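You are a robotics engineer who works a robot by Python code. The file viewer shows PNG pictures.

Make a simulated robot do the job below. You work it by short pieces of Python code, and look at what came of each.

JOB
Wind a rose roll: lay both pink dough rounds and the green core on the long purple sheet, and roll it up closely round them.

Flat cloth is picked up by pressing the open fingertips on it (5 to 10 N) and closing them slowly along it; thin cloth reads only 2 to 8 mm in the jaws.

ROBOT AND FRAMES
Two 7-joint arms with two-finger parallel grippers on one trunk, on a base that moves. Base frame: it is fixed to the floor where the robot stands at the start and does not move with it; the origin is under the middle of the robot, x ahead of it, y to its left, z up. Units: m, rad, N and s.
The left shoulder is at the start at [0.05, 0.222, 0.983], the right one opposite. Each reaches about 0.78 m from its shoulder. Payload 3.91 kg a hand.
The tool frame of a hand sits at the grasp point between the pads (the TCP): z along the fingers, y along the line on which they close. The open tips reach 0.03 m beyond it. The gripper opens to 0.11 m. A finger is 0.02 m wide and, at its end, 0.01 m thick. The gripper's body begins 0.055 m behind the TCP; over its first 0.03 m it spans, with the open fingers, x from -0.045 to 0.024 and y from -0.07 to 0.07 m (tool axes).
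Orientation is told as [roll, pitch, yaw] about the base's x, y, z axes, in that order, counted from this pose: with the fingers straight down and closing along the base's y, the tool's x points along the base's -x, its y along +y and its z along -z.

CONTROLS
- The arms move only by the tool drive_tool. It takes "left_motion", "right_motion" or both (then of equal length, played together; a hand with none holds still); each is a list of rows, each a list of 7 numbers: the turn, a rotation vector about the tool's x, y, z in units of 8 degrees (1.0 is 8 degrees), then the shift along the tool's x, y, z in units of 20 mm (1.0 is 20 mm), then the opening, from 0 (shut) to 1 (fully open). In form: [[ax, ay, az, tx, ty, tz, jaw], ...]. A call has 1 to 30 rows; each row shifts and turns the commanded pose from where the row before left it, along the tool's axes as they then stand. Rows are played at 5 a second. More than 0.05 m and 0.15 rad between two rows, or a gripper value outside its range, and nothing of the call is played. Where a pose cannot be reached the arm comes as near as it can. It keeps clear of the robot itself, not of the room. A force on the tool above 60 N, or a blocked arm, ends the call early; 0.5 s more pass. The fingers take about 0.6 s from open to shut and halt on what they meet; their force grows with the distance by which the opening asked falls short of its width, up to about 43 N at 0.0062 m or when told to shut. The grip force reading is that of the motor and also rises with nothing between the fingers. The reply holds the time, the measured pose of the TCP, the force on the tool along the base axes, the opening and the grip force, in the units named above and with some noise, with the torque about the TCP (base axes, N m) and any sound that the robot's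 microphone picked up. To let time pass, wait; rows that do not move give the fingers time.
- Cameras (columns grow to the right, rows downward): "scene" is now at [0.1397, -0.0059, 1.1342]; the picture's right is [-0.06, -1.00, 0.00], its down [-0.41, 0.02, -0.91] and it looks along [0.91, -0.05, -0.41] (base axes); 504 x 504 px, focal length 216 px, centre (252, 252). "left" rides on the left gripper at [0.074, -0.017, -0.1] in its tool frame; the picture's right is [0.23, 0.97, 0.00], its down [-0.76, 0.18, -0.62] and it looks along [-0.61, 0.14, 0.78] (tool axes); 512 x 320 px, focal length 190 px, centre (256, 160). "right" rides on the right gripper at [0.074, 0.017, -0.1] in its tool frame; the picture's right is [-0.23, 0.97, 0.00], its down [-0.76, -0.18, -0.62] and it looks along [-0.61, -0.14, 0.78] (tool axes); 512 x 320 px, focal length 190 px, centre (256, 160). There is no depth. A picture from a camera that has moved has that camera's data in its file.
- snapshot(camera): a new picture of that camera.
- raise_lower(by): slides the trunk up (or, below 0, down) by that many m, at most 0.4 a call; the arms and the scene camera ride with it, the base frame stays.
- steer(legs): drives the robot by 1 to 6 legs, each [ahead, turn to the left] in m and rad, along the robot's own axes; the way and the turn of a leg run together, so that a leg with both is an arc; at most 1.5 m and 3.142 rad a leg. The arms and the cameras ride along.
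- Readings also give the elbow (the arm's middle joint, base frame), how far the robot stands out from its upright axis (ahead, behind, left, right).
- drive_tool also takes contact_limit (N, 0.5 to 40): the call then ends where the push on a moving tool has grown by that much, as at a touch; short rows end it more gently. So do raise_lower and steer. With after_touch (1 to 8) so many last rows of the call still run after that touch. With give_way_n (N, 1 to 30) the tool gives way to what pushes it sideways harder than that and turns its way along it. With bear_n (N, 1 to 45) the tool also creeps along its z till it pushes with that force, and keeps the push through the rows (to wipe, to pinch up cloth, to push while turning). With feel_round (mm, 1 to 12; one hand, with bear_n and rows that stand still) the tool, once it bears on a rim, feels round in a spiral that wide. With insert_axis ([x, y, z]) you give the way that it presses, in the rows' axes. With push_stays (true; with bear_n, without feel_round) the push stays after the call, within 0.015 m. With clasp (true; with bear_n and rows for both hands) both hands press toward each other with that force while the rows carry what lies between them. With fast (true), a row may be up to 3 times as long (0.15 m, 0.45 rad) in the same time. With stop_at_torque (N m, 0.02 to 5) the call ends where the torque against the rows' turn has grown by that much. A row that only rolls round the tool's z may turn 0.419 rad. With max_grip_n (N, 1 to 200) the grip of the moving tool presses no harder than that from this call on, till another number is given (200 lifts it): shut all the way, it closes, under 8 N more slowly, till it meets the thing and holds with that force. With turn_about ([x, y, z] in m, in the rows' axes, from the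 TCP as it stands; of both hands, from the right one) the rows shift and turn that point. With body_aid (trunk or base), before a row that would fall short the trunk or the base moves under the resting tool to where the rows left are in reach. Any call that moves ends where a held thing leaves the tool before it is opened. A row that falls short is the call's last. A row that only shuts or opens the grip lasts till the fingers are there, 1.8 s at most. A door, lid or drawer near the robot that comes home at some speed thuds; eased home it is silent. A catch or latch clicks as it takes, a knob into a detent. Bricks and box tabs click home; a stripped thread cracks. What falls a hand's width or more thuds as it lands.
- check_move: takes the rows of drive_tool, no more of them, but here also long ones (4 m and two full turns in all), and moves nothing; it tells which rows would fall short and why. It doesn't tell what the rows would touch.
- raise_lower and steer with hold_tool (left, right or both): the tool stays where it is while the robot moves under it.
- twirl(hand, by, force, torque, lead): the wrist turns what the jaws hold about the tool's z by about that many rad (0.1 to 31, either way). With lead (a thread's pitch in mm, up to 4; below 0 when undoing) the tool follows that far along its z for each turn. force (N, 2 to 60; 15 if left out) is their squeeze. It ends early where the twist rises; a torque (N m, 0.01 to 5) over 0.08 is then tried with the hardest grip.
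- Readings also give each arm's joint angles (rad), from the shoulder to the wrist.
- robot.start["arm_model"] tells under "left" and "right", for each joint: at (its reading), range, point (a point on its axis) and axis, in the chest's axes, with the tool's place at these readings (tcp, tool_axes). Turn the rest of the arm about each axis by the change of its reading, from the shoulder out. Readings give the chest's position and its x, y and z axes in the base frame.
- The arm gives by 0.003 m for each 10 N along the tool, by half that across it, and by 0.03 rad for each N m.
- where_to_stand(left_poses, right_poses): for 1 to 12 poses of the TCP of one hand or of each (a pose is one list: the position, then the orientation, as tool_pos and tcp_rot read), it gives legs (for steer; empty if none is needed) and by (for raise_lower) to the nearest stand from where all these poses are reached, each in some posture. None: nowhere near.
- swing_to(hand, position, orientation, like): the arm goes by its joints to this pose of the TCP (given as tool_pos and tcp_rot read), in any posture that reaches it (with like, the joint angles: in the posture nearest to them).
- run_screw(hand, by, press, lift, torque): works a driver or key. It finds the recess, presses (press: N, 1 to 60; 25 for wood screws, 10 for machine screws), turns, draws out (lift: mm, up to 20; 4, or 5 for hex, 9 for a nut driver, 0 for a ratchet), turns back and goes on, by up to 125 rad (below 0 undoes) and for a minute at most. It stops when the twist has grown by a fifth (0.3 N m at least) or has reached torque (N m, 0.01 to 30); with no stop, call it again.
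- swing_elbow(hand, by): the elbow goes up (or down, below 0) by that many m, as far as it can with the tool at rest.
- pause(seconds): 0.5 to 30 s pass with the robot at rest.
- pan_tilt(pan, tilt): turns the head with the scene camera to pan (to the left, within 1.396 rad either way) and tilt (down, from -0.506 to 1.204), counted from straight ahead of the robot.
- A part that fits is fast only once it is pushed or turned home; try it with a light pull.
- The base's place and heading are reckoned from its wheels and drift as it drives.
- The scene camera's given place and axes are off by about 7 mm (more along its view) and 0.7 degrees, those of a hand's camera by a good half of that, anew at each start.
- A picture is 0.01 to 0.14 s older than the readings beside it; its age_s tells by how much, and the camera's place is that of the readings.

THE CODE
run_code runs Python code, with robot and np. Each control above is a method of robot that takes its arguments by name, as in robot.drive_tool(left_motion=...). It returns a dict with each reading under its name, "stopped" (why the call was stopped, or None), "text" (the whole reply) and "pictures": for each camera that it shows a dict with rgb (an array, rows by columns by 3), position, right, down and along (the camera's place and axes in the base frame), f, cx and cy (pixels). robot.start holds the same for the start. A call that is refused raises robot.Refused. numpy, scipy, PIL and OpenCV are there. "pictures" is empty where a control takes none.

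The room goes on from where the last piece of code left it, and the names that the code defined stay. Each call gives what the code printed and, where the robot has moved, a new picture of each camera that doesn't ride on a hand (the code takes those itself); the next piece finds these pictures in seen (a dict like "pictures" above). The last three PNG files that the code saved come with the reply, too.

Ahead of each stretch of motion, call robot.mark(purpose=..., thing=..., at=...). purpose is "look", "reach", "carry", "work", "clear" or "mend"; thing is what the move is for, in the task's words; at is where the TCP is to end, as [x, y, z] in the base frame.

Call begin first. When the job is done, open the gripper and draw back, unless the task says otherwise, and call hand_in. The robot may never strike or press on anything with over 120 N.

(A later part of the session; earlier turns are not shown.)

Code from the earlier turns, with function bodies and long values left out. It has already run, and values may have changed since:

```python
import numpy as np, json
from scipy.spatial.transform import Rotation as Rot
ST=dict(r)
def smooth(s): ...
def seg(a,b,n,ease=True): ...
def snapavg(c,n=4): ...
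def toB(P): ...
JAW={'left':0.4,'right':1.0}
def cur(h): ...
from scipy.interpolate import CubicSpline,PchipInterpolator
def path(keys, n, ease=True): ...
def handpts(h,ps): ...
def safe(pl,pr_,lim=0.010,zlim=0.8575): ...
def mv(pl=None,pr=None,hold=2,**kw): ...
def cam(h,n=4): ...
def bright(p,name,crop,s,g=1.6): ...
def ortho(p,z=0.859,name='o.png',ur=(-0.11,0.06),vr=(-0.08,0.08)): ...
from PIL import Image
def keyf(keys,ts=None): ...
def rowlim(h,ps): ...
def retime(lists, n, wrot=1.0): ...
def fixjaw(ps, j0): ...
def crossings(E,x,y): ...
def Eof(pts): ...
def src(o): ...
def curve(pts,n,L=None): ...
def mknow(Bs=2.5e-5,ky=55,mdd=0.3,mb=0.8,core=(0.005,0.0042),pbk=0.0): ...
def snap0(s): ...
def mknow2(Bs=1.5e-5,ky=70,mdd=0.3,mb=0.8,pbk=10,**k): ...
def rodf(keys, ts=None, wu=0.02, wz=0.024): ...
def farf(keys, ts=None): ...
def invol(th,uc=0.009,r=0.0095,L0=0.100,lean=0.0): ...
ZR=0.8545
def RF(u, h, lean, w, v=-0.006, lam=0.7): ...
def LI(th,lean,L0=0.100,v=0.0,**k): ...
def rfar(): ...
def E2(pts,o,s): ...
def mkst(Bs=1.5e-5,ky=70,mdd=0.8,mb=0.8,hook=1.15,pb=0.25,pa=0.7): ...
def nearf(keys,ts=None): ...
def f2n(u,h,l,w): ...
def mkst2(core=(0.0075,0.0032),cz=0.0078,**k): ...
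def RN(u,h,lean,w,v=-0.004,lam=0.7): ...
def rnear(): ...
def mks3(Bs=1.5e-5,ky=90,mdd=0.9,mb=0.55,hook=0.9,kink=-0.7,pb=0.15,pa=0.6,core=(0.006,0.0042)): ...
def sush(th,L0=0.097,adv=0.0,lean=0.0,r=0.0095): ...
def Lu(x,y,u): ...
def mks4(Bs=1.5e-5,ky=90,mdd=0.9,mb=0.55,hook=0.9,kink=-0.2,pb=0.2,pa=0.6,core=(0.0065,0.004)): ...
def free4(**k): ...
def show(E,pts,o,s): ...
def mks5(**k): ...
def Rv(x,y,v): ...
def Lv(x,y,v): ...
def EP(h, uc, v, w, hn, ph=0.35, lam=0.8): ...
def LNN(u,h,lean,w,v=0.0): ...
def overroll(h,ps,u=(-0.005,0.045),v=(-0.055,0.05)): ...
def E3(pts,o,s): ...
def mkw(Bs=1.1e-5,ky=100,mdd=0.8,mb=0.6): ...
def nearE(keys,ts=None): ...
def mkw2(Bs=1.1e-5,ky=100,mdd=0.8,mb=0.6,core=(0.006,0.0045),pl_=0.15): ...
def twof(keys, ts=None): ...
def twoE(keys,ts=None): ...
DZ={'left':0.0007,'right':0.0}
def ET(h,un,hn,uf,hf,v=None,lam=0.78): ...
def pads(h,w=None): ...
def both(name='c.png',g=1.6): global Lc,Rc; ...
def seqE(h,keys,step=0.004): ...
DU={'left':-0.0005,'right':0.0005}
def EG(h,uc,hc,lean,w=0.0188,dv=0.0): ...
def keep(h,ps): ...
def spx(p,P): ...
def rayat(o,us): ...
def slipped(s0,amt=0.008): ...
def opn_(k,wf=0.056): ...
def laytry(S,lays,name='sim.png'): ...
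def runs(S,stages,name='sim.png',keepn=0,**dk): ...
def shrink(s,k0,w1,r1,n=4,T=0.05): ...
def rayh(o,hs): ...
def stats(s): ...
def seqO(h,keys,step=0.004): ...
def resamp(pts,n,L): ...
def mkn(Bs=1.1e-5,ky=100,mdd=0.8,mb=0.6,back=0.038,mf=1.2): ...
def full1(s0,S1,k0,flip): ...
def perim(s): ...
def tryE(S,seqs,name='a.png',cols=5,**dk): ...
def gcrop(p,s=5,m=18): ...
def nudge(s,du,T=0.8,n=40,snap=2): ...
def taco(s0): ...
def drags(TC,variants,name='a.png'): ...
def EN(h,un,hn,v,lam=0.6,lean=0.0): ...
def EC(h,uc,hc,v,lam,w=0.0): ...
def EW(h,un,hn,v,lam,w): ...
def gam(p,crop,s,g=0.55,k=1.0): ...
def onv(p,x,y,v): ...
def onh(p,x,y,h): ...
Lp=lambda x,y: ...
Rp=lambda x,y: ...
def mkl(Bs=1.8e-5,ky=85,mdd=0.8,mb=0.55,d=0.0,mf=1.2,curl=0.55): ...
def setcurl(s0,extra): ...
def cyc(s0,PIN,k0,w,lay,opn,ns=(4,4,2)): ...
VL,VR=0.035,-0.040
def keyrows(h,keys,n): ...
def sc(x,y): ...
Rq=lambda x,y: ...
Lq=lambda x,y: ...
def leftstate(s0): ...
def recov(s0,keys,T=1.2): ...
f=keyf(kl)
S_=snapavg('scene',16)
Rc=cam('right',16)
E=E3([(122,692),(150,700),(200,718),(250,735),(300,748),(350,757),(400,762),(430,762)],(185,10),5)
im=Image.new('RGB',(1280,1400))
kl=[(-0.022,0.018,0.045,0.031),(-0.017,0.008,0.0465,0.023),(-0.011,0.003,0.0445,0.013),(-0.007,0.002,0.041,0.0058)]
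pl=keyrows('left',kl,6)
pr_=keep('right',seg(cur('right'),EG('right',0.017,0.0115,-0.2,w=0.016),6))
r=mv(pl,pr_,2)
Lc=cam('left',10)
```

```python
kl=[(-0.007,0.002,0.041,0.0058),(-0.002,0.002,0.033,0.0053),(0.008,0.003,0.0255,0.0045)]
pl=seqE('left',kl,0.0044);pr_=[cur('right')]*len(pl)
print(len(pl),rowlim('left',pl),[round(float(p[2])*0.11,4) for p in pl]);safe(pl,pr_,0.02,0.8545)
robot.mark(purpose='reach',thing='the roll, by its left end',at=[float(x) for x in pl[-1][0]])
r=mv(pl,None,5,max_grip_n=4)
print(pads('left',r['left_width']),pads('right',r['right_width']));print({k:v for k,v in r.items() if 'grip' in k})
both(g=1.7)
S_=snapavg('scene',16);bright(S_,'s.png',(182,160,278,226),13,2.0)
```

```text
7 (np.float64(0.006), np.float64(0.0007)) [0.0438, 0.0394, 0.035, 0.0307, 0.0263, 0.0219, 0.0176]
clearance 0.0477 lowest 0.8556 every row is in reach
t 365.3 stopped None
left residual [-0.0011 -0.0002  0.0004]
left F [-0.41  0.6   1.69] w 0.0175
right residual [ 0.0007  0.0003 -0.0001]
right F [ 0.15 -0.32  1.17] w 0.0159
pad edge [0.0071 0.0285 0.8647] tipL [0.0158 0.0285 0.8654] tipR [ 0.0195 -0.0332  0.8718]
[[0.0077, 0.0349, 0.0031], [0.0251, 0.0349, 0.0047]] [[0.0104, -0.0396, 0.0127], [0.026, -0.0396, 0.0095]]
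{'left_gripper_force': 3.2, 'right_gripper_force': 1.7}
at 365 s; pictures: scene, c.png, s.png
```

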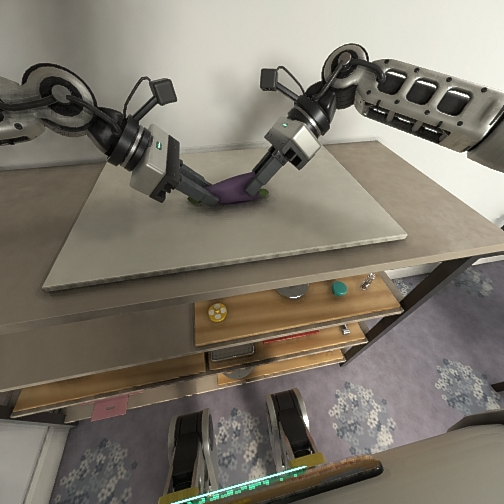

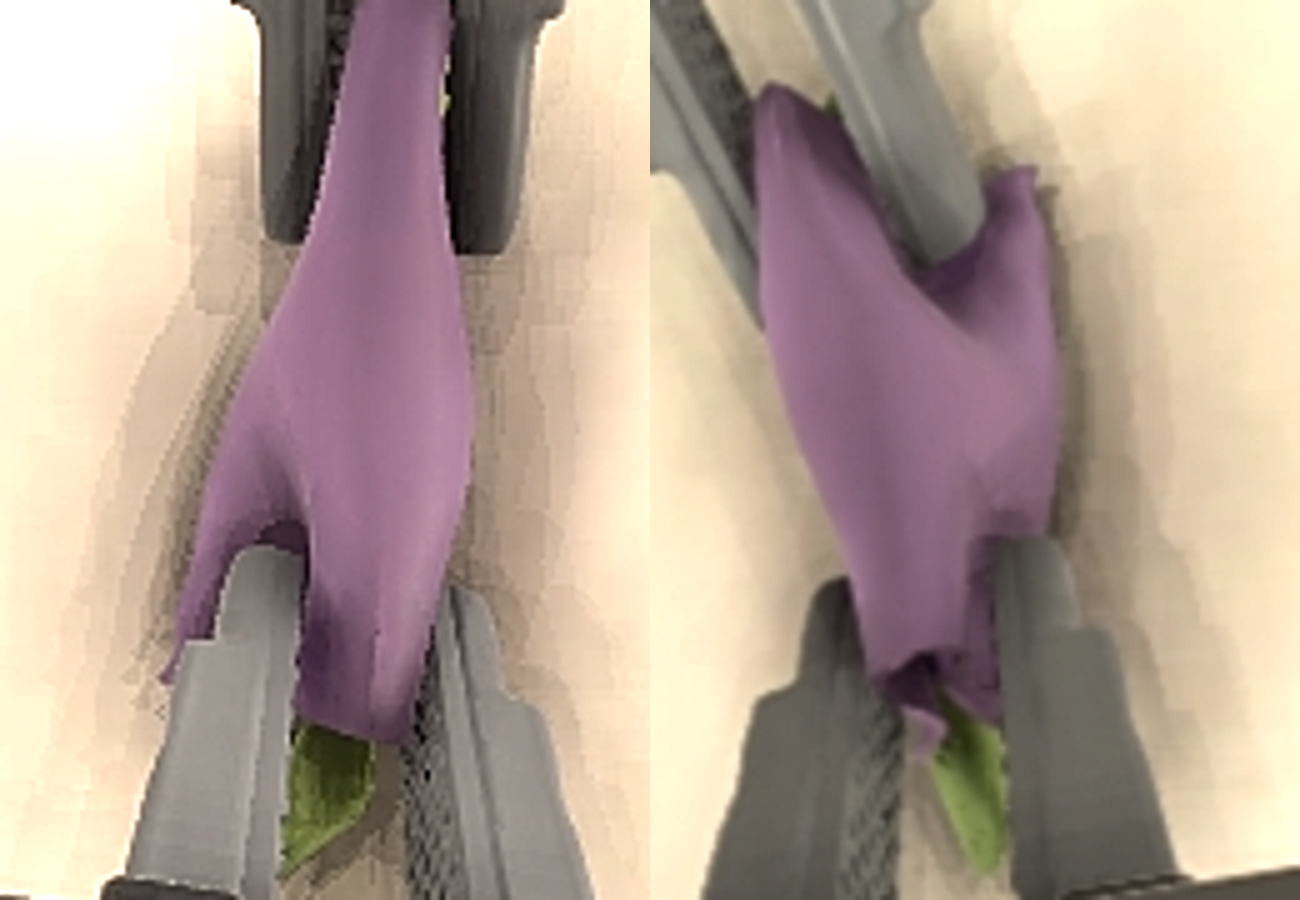

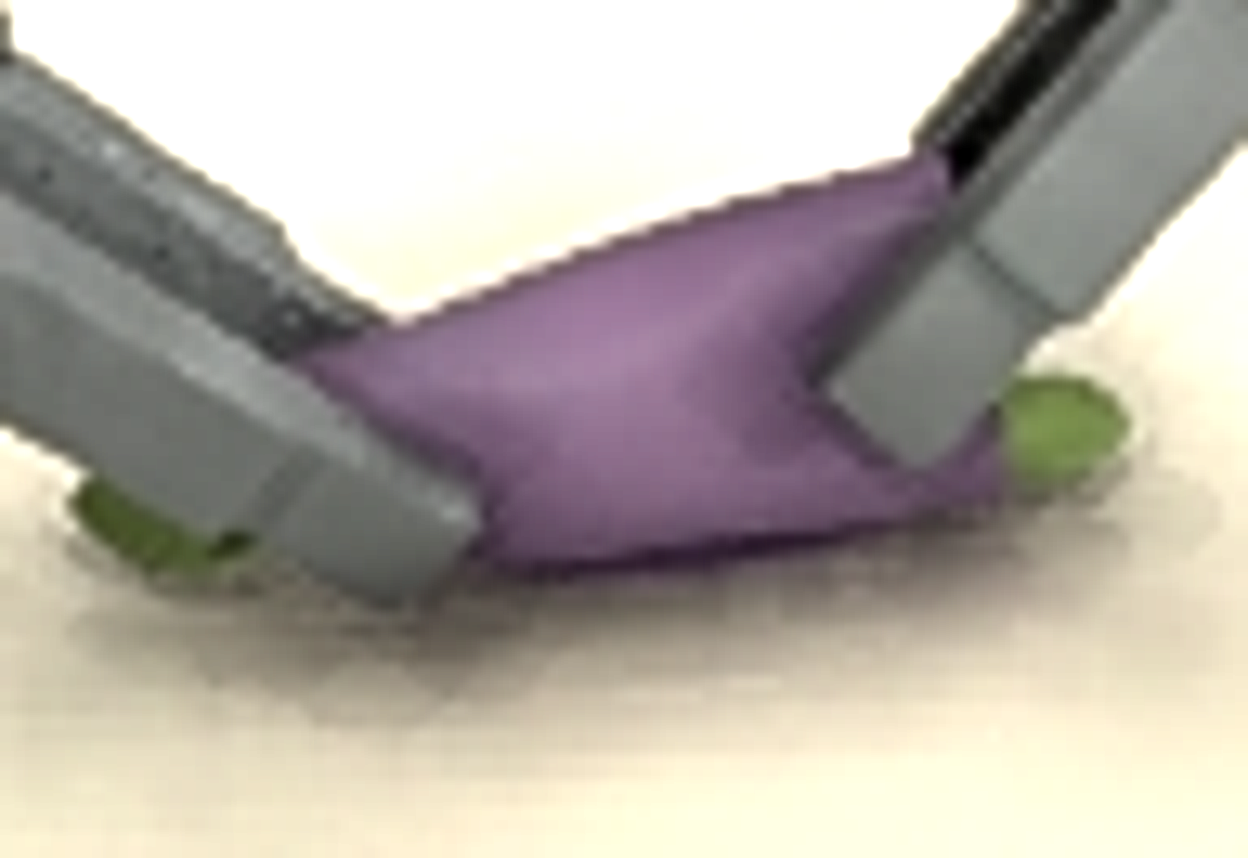

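```python
KK=[(0.021,0.019,0.024,-0.25),(0.034,0.0215,0.0265,-0.45),(0.049,0.016,0.021,-0.45),(0.057,0.008,0.012,-0.33)]
def timed(h,keys,ts,n):
    P=np.array([k[0] for k in keys]);RV=np.array([Rot.from_matrix(k[1]@keys[0][1].T).as_rotvec() for k in keys]);f=PchipInterpolator(np.array(ts)/ts[-1],np.c_[P,RV])
    return [(x[:3],Rot.from_rotvec(x[3:]).as_matrix()@keys[0][1],JAW[h]) for x in (f(0.5*t+0.5*smooth(t)) for t in np.arange(1,n+1)/n)]
P_={h:timed(h,[cur(h)]+[EG(h,k[0],k[1+i],k[3],w=0.017) for k in KK],[0,1.3,2.3,3.3,4.1],15) for i,h in enumerate(('left','right'))}
pl,pr_=P_['left'],P_['right']
print(rowlim('left',pl),rowlim('right',pr_));safe(pl,pr_,0.02,0.8555)
print('max u',max(toB(handpts(h,q))[:,0].max() for h in P_ for q in P_[h][6:]))
robot.mark(purpose='work',thing='the roll: draw it back over its loose end and set it down, tightened',at=[float(x) for x in pr_[-1][0]])
r=mv(pl,pr_,2)
print(pads('left',r['left_width']),pads('right',r['right_width']));print({k:v for k,v in r.items() if 'grip' in k})
both(g=1.7)
S_=snapavg('scene',16);bright(S_,'s.png',(182,155,278,221),13,2.0)
```

```text
(np.float64(0.086), np.float64(0.0066)) (np.float64(0.092), np.float64(0.0073))
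clearance 0.0477 lowest 0.8564 every row is in reach
max u 0.17865997332255404
t 368.8 stopped None
left residual [ 0.0005 -0.0001  0.0006]
left F [-0.46  0.03  0.81] w 0.0174
right residual [-0.0009 -0.0007  0.0017]
right F [-0.24 -0.08 -0.16] w 0.0158
pad edge [0.0505 0.0286 0.8722] tipL [0.0587 0.0286 0.8694] tipR [ 0.0592 -0.0338  0.873 ]
[[0.0484, 0.035, 0.011], [0.0649, 0.035, 0.0054]] [[0.0497, -0.0402, 0.0151], [0.0647, -0.0402, 0.01]]
{'left_gripper_force': 1.0, 'right_gripper_force': 1.2}
at 369 s; pictures: scene, c.png, s.png
```

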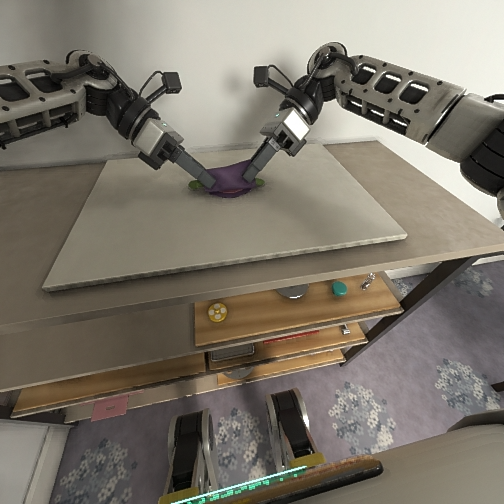

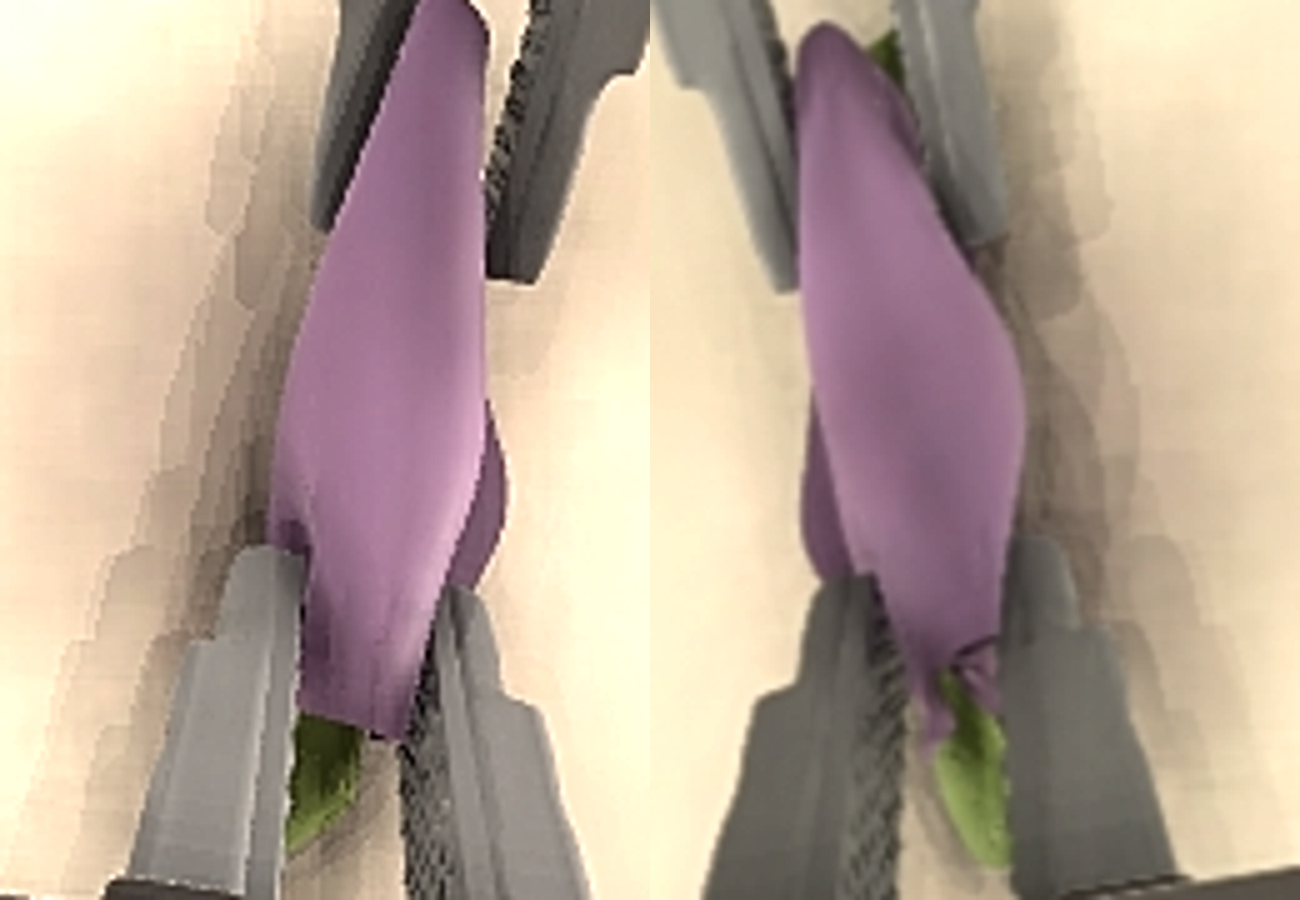

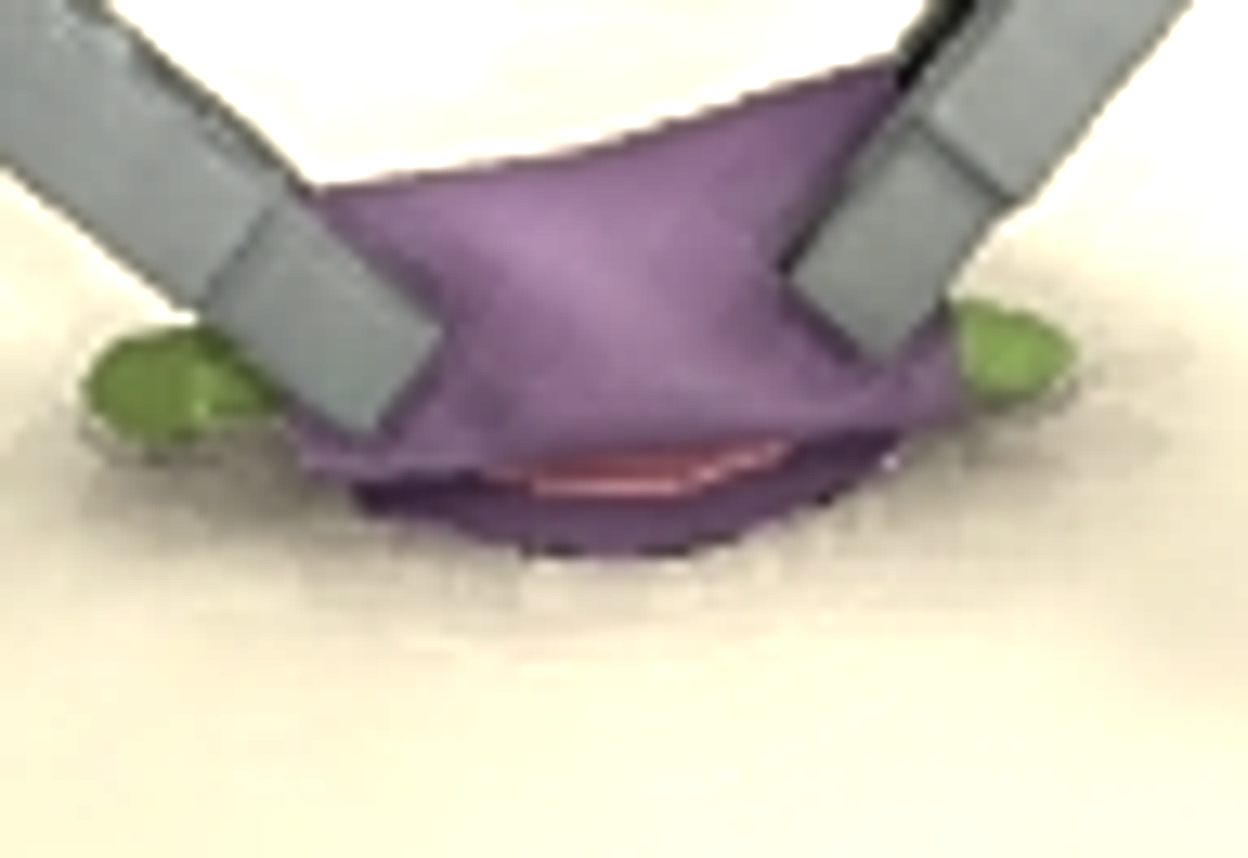

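```python
import inspect
S_=snapavg('scene',10)
print(S_['position'],S_['along'])
gam(S_,(182,155,282,225),13,g=0.7).save('s.png')
both(g=1.6)
print(pads('left'),pads('right'),JAW,VL,VR,DU,DZ)
```

```text
[ 0.3827 -0.1432  1.0991] [ 0.6593 -0.0305 -0.7512]
[[0.0484, 0.035, 0.0111], [0.065, 0.035, 0.0054]] [[0.0495, -0.0402, 0.0152], [0.0649, -0.0402, 0.0099]] {'left': np.float64(0.15967425518409356), 'right': 0.14727272727272728} 0.035 -0.04 {'left': -0.0005, 'right': 0.0005} {'left': 0.0007, 'right': 0.0}
at 369 s; pictures: s.png, c.png
```

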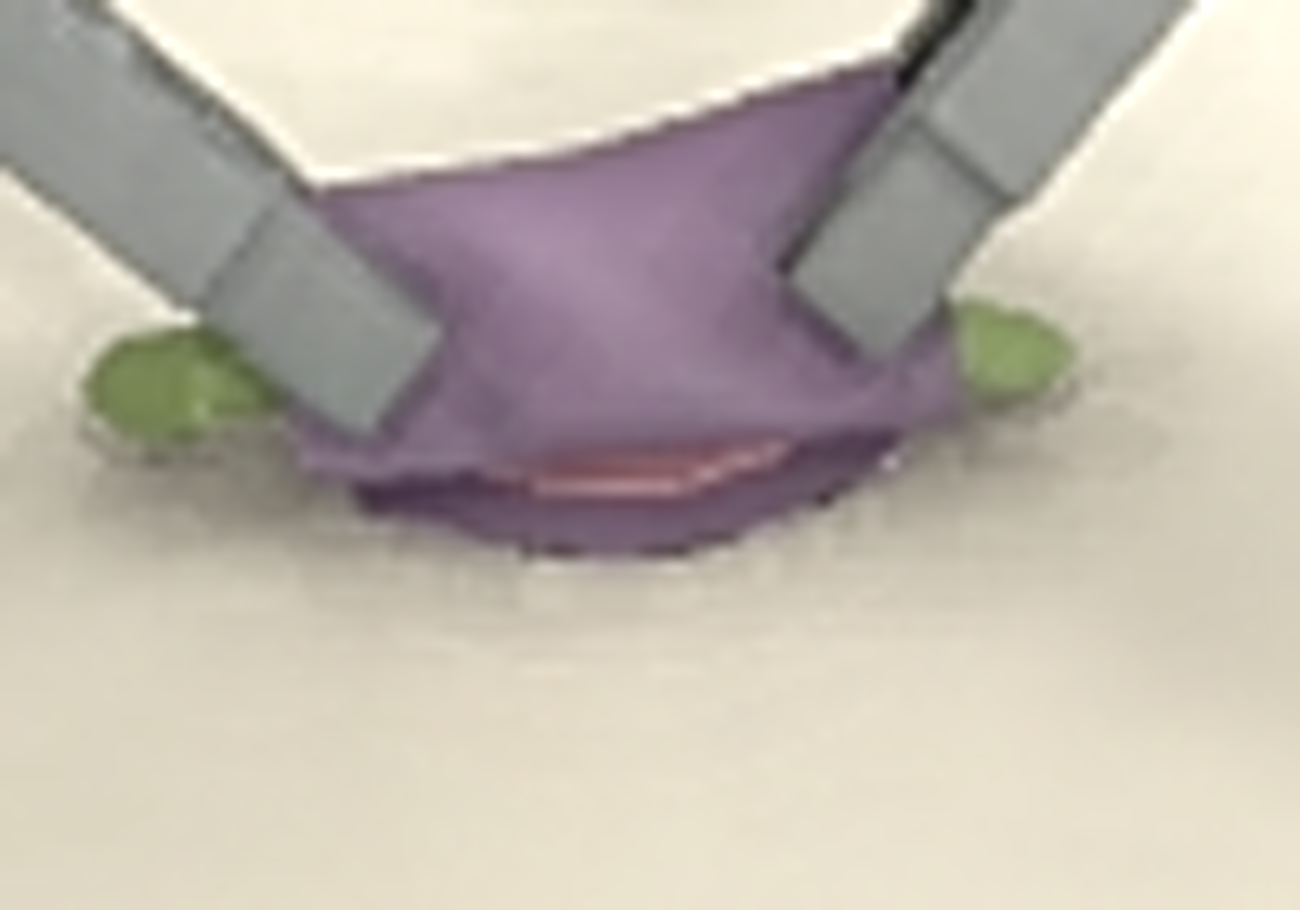

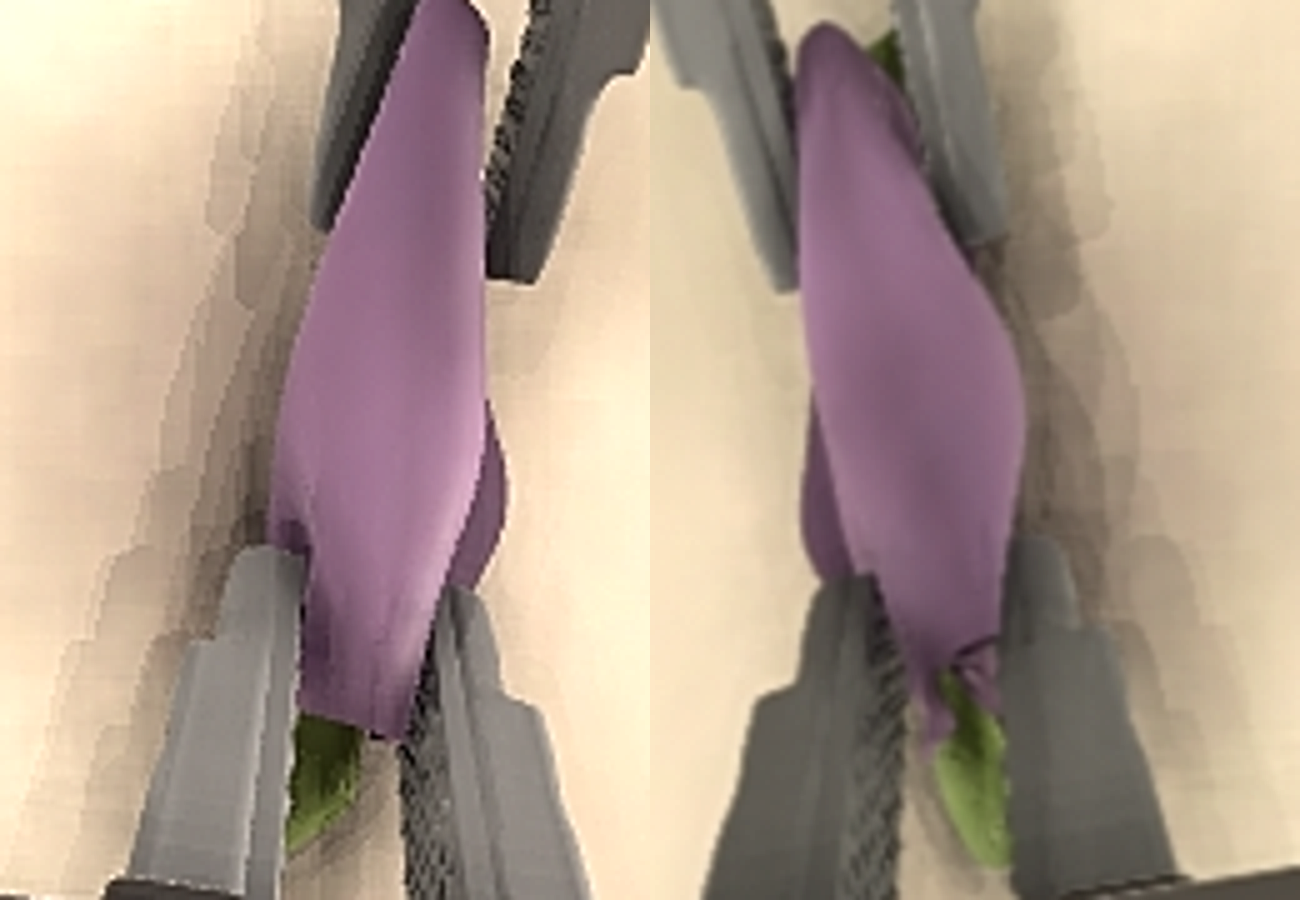

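```python
def sc(x,y): return (S_,182+x/13,155+y/13)
for nm,(x,y) in dict(tip=(620,556),tipL=(355,505),tipR=(900,440),pink=(610,495),wall=(620,447),wallL=(305,462),wallR=(965,405),top=(600,150),topL=(320,188),topR=(890,60),coreL=(85,385),coreR=(1075,350)).items():
    print(nm,rayh(sc(x,y),[0.002,0.005,0.01,0.02,0.03,0.04]))
def lc(x,y): return (Lc,185+x/5,10+y/5)
def rc(x,y): return (Rc,197+(x-650)/5,5+y/5)
print('tip L',rayh(lc(508,490),[0.002,0.004]))
print('tip R',rayh(rc(800,500),[0.002,0.004]))
print('wall L',rayh(lc(485,400),[0.005,0.01,0.02]))
print('back L',rayh(lc(272,480),[0.005,0.01,0.02]))
print('back R',rayh(rc(1025,420),[0.005,0.01,0.02]))
```

```text
tip [[0.024, 0.0018, 0.002], [0.0197, 0.0021, 0.005], [0.0124, 0.0026, 0.01], [-0.0022, 0.0036, 0.02], [-0.0167, 0.0046, 0.03], [-0.0313, 0.0056, 0.04]]
tipL [[0.0445, 0.0393, 0.002], [0.0399, 0.0391, 0.005], [0.0322, 0.0388, 0.01], [0.0168, 0.0383, 0.02], [0.0014, 0.0377, 0.03], [-0.014, 0.0372, 0.04]]
tipR [[0.0463, -0.0444, 0.002], [0.0416, -0.0435, 0.005], [0.0339, -0.0421, 0.01], [0.0184, -0.0392, 0.02], [0.003, -0.0363, 0.03], [-0.0125, -0.0334, 0.04]]
pink [[0.0399, 0.0013, 0.002], [0.0354, 0.0016, 0.005], [0.0278, 0.0022, 0.01], [0.0126, 0.0032, 0.02], [-0.0027, 0.0042, 0.03], [-0.0179, 0.0052, 0.04]]
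wall [[0.0525, -0.0017, 0.002], [0.0478, -0.0014, 0.005], [0.0399, -0.0008, 0.01], [0.0242, 0.0003, 0.02], [0.0085, 0.0015, 0.03], [-0.0073, 0.0026, 0.04]]
wallL [[0.0575, 0.0461, 0.002], [0.0527, 0.0458, 0.005], [0.0448, 0.0454, 0.01], [0.0288, 0.0446, 0.02], [0.0129, 0.0438, 0.03], [-0.003, 0.0429, 0.04]]
wallR [[0.054, -0.0562, 0.002], [0.0493, -0.0552, 0.005], [0.0414, -0.0535, 0.01], [0.0256, -0.0501, 0.02], [0.0098, -0.0467, 0.03], [-0.006, -0.0433, 0.04]]
top [[0.1458, -0.0096, 0.002], [0.1399, -0.0091, 0.005], [0.1301, -0.0084, 0.01], [0.1106, -0.0069, 0.02], [0.091, -0.0055, 0.03], [0.0714, -0.004, 0.04]]
topL [[0.1416, 0.0394, 0.002], [0.1358, 0.0393, 0.005], [0.1261, 0.039, 0.01], [0.1067, 0.0384, 0.02], [0.0873, 0.0379, 0.03], [0.0679, 0.0373, 0.04]]
topR [[0.1693, -0.0658, 0.002], [0.1631, -0.0646, 0.005], [0.1529, -0.0628, 0.01], [0.1323, -0.059, 0.02], [0.1118, -0.0552, 0.03], [0.0912, -0.0514, 0.04]]
coreL [[0.0858, 0.0792, 0.002], [0.0807, 0.0785, 0.005], [0.0721, 0.0774, 0.01], [0.055, 0.0752, 0.02], [0.0379, 0.073, 0.03], [0.0208, 0.0708, 0.04]]
coreR [[0.0664, -0.0767, 0.002], [0.0615, -0.0755, 0.005], [0.0533, -0.0733, 0.01], [0.037, -0.0691, 0.02], [0.0207, -0.0649, 0.03], [0.0044, -0.0606, 0.04]]
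tip L [[0.0251, -0.01, 0.002], [0.0264, -0.0089, 0.004]]
tip R [[0.0264, 0.0023, 0.002], [0.0277, 0.0013, 0.004]]
wall L [[0.0354, -0.0236, 0.005], [0.0384, -0.0204, 0.01], [0.0445, -0.0141, 0.02]]
back L [[0.0739, 0.0063, 0.005], [0.0756, 0.0085, 0.01], [0.0791, 0.0127, 0.02]]
back R [[0.0744, -0.0015, 0.005], [0.0761, -0.0041, 0.01], [0.0794, -0.0092, 0.02]]
at 369 s; pictures: none, as the robot has not moved
```

```python
def rollkeys(h,dth,du,n,c=(0.059,0.019),dh=0.0):
    pd=np.array(pads(h));a=pd[0][[0,2]];b=pd[1][[0,2]];c=np.array(c);out=[]
    for k in range(1,n+1):
        t=k/n;t=0.5*t+0.5*smooth(t);th=dth*t;Q=np.array([[np.cos(th),-np.sin(th)],[np.sin(th),np.cos(th)]])
        a2=c+Q@(a-c)+[du*t,dh*t];b2=c+Q@(b-c)+[du*t,dh*t];out.append((a2[0],a2[1],b2[0],b2[1]))
    return out
KL=rollkeys('left',0.55,-0.012,10);KR=rollkeys('right',0.55,-0.012,10,dh=-0.001)
print(np.round(KL,4));print(np.round(KR,4))
pl=keep('left',[ET('left',*k) for k in KL]);pr_=keep('right',[ET('right',*k) for k in KR])
print(rowlim('left',pl),rowlim('right',pr_))
safe(pl,pr_,0.010,0.8570)
```

```text
[[0.0479 0.0107 0.0647 0.0056]
 [0.0473 0.0102 0.0643 0.0059]
 [0.0465 0.0097 0.0638 0.0064]
 [0.0457 0.0091 0.0632 0.0069]
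 [0.0449 0.0085 0.0625 0.0075]
 [0.0442 0.008  0.0617 0.0082]
 [0.0435 0.0075 0.061  0.0089]
 [0.0429 0.0072 0.0603 0.0096]
 [0.0424 0.0069 0.0597 0.0101]
 [0.0421 0.0067 0.0592 0.0105]]
[[0.0489 0.0148 0.0644 0.01  ]
 [0.048  0.0143 0.0638 0.0103]
 [0.047  0.0136 0.063  0.0106]
 [0.046  0.013  0.0621 0.0109]
 [0.0449 0.0123 0.0611 0.0113]
 [0.0438 0.0116 0.0601 0.0118]
 [0.0429 0.011  0.0591 0.0122]
 [0.042  0.0105 0.0582 0.0127]
 [0.0414 0.0101 0.0574 0.013 ]
 [0.0409 0.0098 0.0568 0.0133]]
(np.float64(0.068), np.float64(0.0026)) (np.float64(0.068), np.float64(0.0029))
clearance 0.0481 lowest 0.8572 every row is in reach
at 369 s; pictures: scene
```

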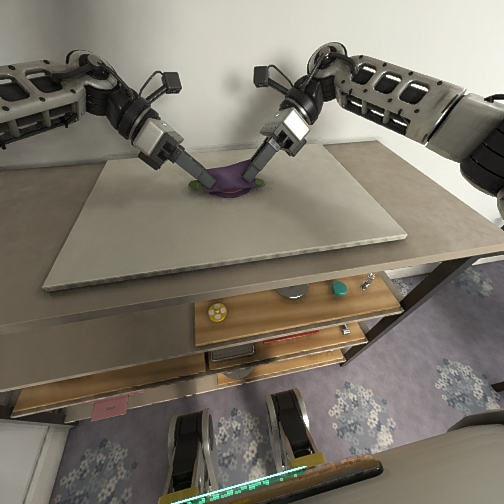

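```python
robot.mark(purpose='work',thing='purple sheet: roll the last of the tail under the roll',at=[float(x) for x in pl[-1][0]])
res=mv(pl,pr_,hold=2,contact_limit=12)
S_=snapavg('scene',10)
gam(S_,(182,155,282,225),13,g=0.7).save('s.png')
both(g=1.6)
print(pads('left'),pads('right'))
```

```text
t 371.5 stopped None
left residual [-0.0017 -0.0004 -0.0002]
left F [-0.4   0.46  0.43] w 0.0172
right residual [-0.0007  0.0004  0.0009]
right F [ 0.38 -0.49  0.94] w 0.0156
pad edge [0.0404 0.0285 0.8681] tipL [0.0488 0.0285 0.8699] tipR [ 0.0472 -0.0335  0.8725]
[[0.0416, 0.0349, 0.0067], [0.0587, 0.0349, 0.0105]] [[0.0407, -0.0399, 0.0101], [0.0565, -0.0398, 0.0136]]
at 372 s; pictures: scene, s.png, c.png
```

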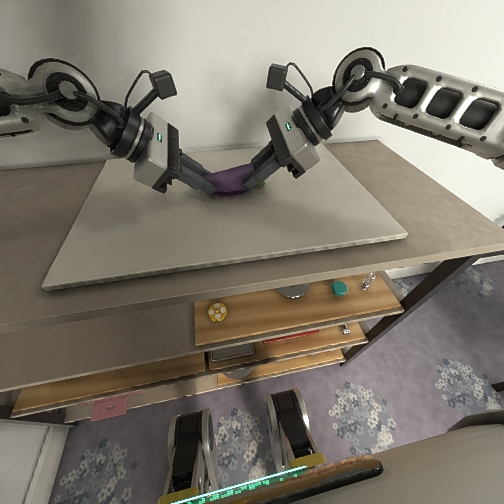

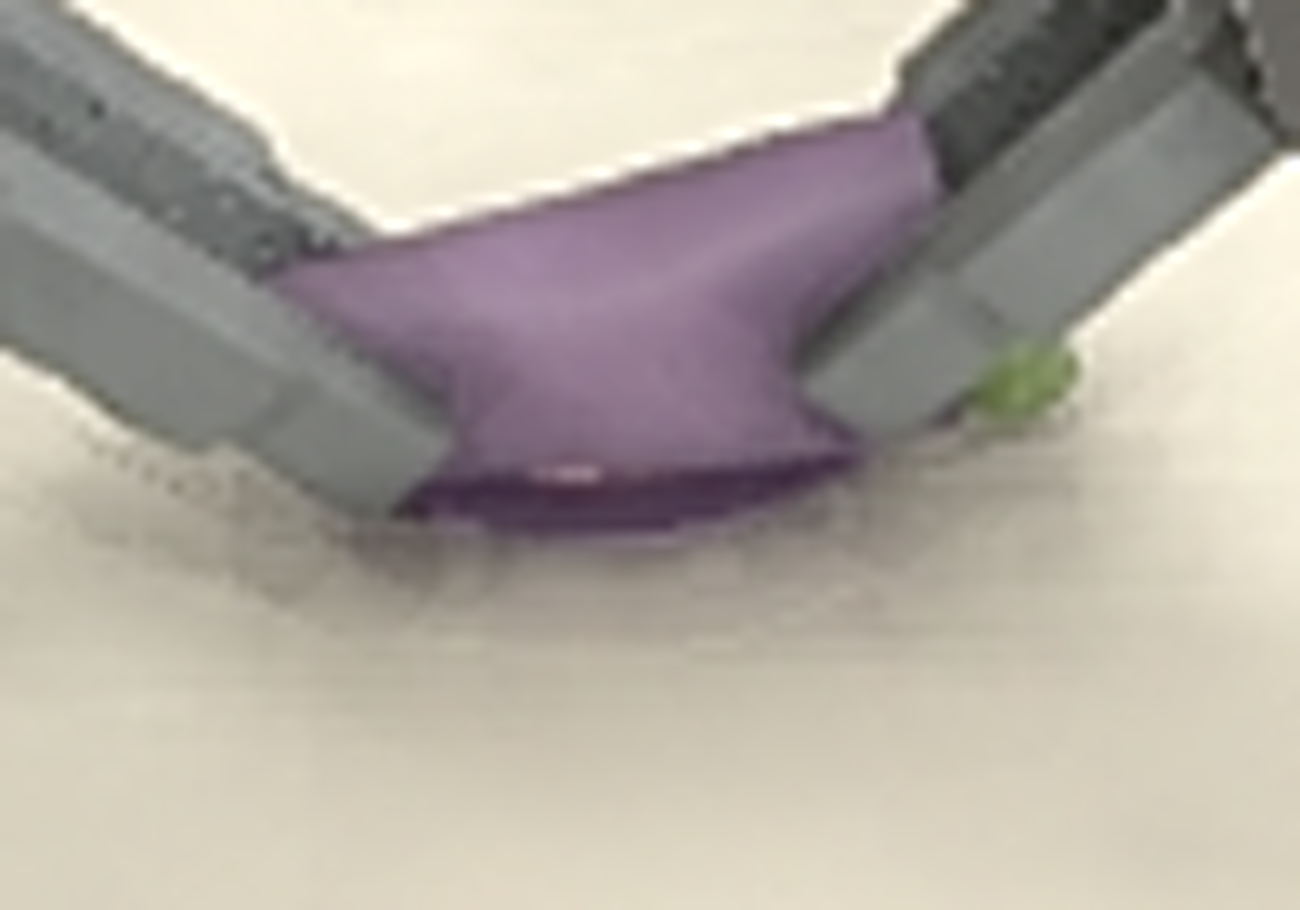

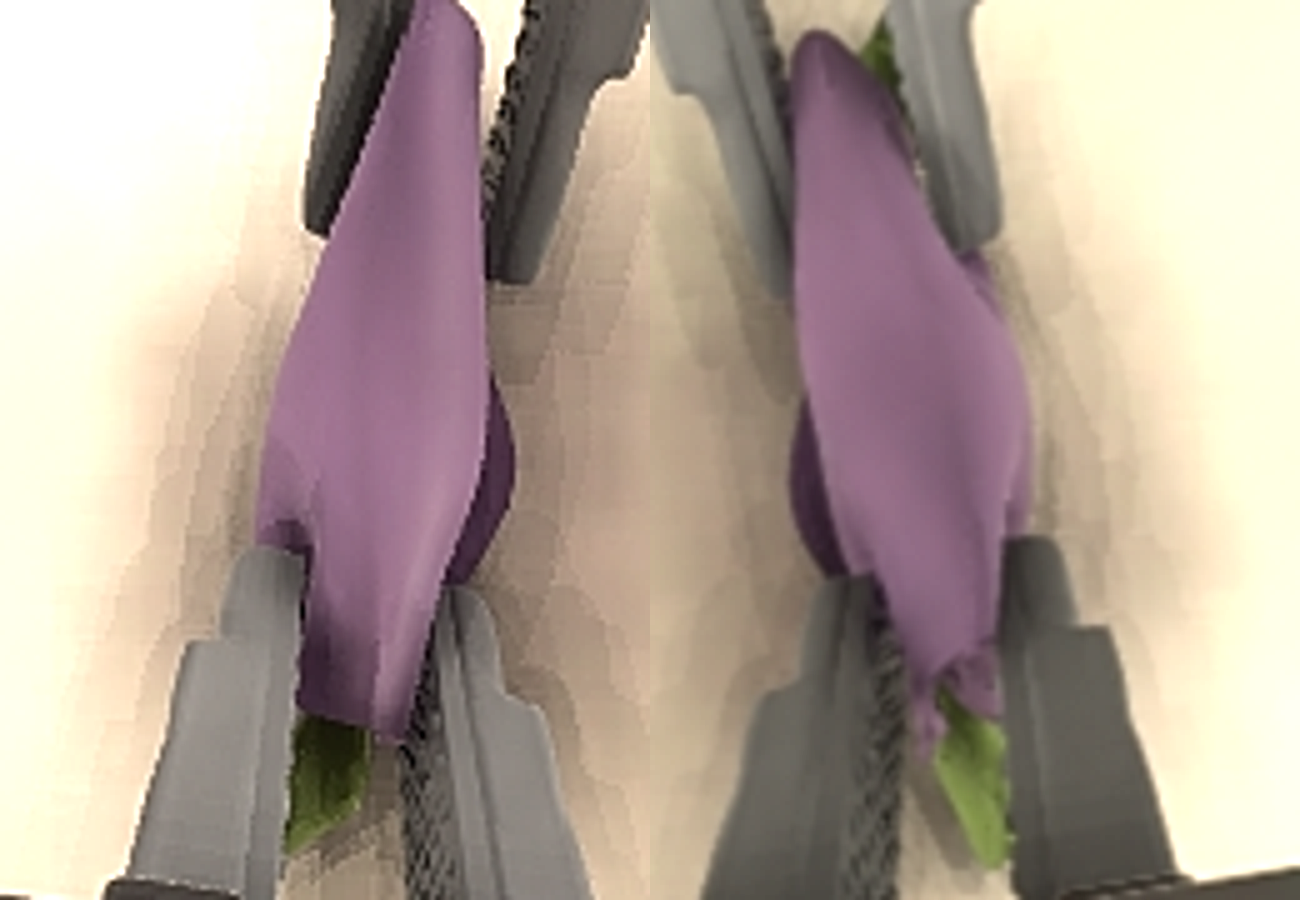

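```python
for nm,(x,y) in dict(tip=(600,536),tipL=(395,515),tipR=(865,460),pink=(565,478),wall=(620,467),top=(600,180),topL=(270,272),topR=(910,112),coreR=(1078,375)).items():
    print(nm,rayh(sc(x,y),[0.002,0.005,0.01,0.02,0.03,0.04]))
print('tip L',rayh(lc(515,460),[0.002,0.004]))
print('tip R',rayh(rc(790,480),[0.002,0.004]))
print('wall L',rayh(lc(487,370),[0.005,0.01,0.02]))
print('back L',rayh(lc(262,450),[0.005,0.01,0.02]))
print('back R',rayh(rc(1030,420),[0.005,0.01,0.02]))
print(ST['left_width'],ST['right_width'])
```

```text
tip [[0.027, 0.0042, 0.002], [0.0226, 0.0045, 0.005], [0.0152, 0.0049, 0.01], [0.0004, 0.0058, 0.02], [-0.0144, 0.0067, 0.03], [-0.0292, 0.0076, 0.04]]
tipL [[0.0381, 0.0335, 0.002], [0.0335, 0.0334, 0.005], [0.0259, 0.0332, 0.01], [0.0107, 0.0329, 0.02], [-0.0046, 0.0326, 0.03], [-0.0198, 0.0323, 0.04]]
tipR [[0.0392, -0.0376, 0.002], [0.0346, -0.0368, 0.005], [0.027, -0.0355, 0.01], [0.0117, -0.0329, 0.02], [-0.0036, -0.0302, 0.03], [-0.0189, -0.0276, 0.04]]
pink [[0.043, 0.0076, 0.002], [0.0384, 0.0079, 0.005], [0.0306, 0.0083, 0.01], [0.0152, 0.009, 0.02], [-0.0003, 0.0098, 0.03], [-0.0157, 0.0105, 0.04]]
wall [[0.0443, -0.0009, 0.002], [0.0397, -0.0005, 0.005], [0.0319, 0.0, 0.01], [0.0164, 0.0011, 0.02], [0.0009, 0.0023, 0.03], [-0.0146, 0.0034, 0.04]]
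top [[0.1319, -0.0081, 0.002], [0.1261, -0.0077, 0.005], [0.1166, -0.007, 0.01], [0.0974, -0.0055, 0.02], [0.0783, -0.0041, 0.03], [0.0592, -0.0027, 0.04]]
topL [[0.1118, 0.0489, 0.002], [0.1063, 0.0486, 0.005], [0.0972, 0.0481, 0.01], [0.0789, 0.0472, 0.02], [0.0605, 0.0462, 0.03], [0.0422, 0.0453, 0.04]]
topR [[0.1457, -0.065, 0.002], [0.1398, -0.0639, 0.005], [0.1299, -0.062, 0.01], [0.1102, -0.0582, 0.02], [0.0905, -0.0544, 0.03], [0.0708, -0.0506, 0.04]]
coreR [[0.0563, -0.0748, 0.002], [0.0515, -0.0735, 0.005], [0.0435, -0.0714, 0.01], [0.0275, -0.0673, 0.02], [0.0115, -0.0631, 0.03], [-0.0045, -0.0589, 0.04]]
tip L [[0.027, -0.0092, 0.002], [0.0271, -0.0083, 0.004]]
tip R [[0.0271, -0.0001, 0.002], [0.0271, -0.001, 0.004]]
wall L [[0.0346, -0.0239, 0.005], [0.0345, -0.021, 0.01], [0.0345, -0.0152, 0.02]]
back L [[0.072, -0.0032, 0.005], [0.0708, -0.001, 0.01], [0.0684, 0.0035, 0.02]]
back R [[0.0702, 0.0035, 0.005], [0.069, 0.001, 0.01], [0.0666, -0.004, 0.02]]
0.0172 0.0156
at 372 s; pictures: none, as the robot has not moved
```

```python
kl=np.array([(0.0416,0.0067,0.0587,0.0105),(0.0245,0.0072,0.0602,0.0105)]);kr=np.array([(0.0407,0.0101,0.0565,0.0136),(0.0238,0.0092,0.0592,0.0128)])
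def lin(h,k,n): return [ET(h,*(k[0]+(k[1]-k[0])*i/n)) for i in range(1,n+1)]
pl=lin('left',kl,5);pr_=lin('right',kr,5)
print([round(p[2]*0.11,4) for p in pl],[round(p[2]*0.11,4) for p in pr_])
print(rowlim('left',pl),rowlim('right',pr_))
safe(pl,pr_,0.010,0.8570)
robot.mark(purpose='clear',thing='rose roll: ease the fingers open',at=[float(x) for x in pl[-1][0]])
res=mv(pl,pr_,hold=2)
S_=snapavg('scene',10)
gam(S_,(182,155,282,225),13,g=0.7).save('s.png')
both(g=1.4)
print(pads('left'),pads('right'))
```

```text
[np.float64(0.0211), np.float64(0.0248), np.float64(0.0285), np.float64(0.0322), np.float64(0.0359)] [np.float64(0.02), np.float64(0.0239), np.float64(0.0278), np.float64(0.0317), np.float64(0.0356)]
(np.float64(0.045), np.float64(0.0012)) (np.float64(0.041), np.float64(0.0011))
clearance 0.048 lowest 0.8596 every row is in reach
t 373.0 stopped None
left residual [0.0015 0.0012 0.0002]
left F [ 0.03 -0.32  0.18] w 0.0353
right residual [-0.0007  0.0002 -0.    ]
right F [ 0.06  0.24 -0.08] w 0.0362
pad edge [0.0247 0.029  0.8688] tipL [0.0423 0.029  0.8704] tipR [ 0.0407 -0.0335  0.8718]
[[0.025, 0.0354, 0.0073], [0.0607, 0.0354, 0.0106]] [[0.0236, -0.0399, 0.0092], [0.059, -0.0399, 0.0128]]
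at 373 s; pictures: scene, s.png, c.png
```

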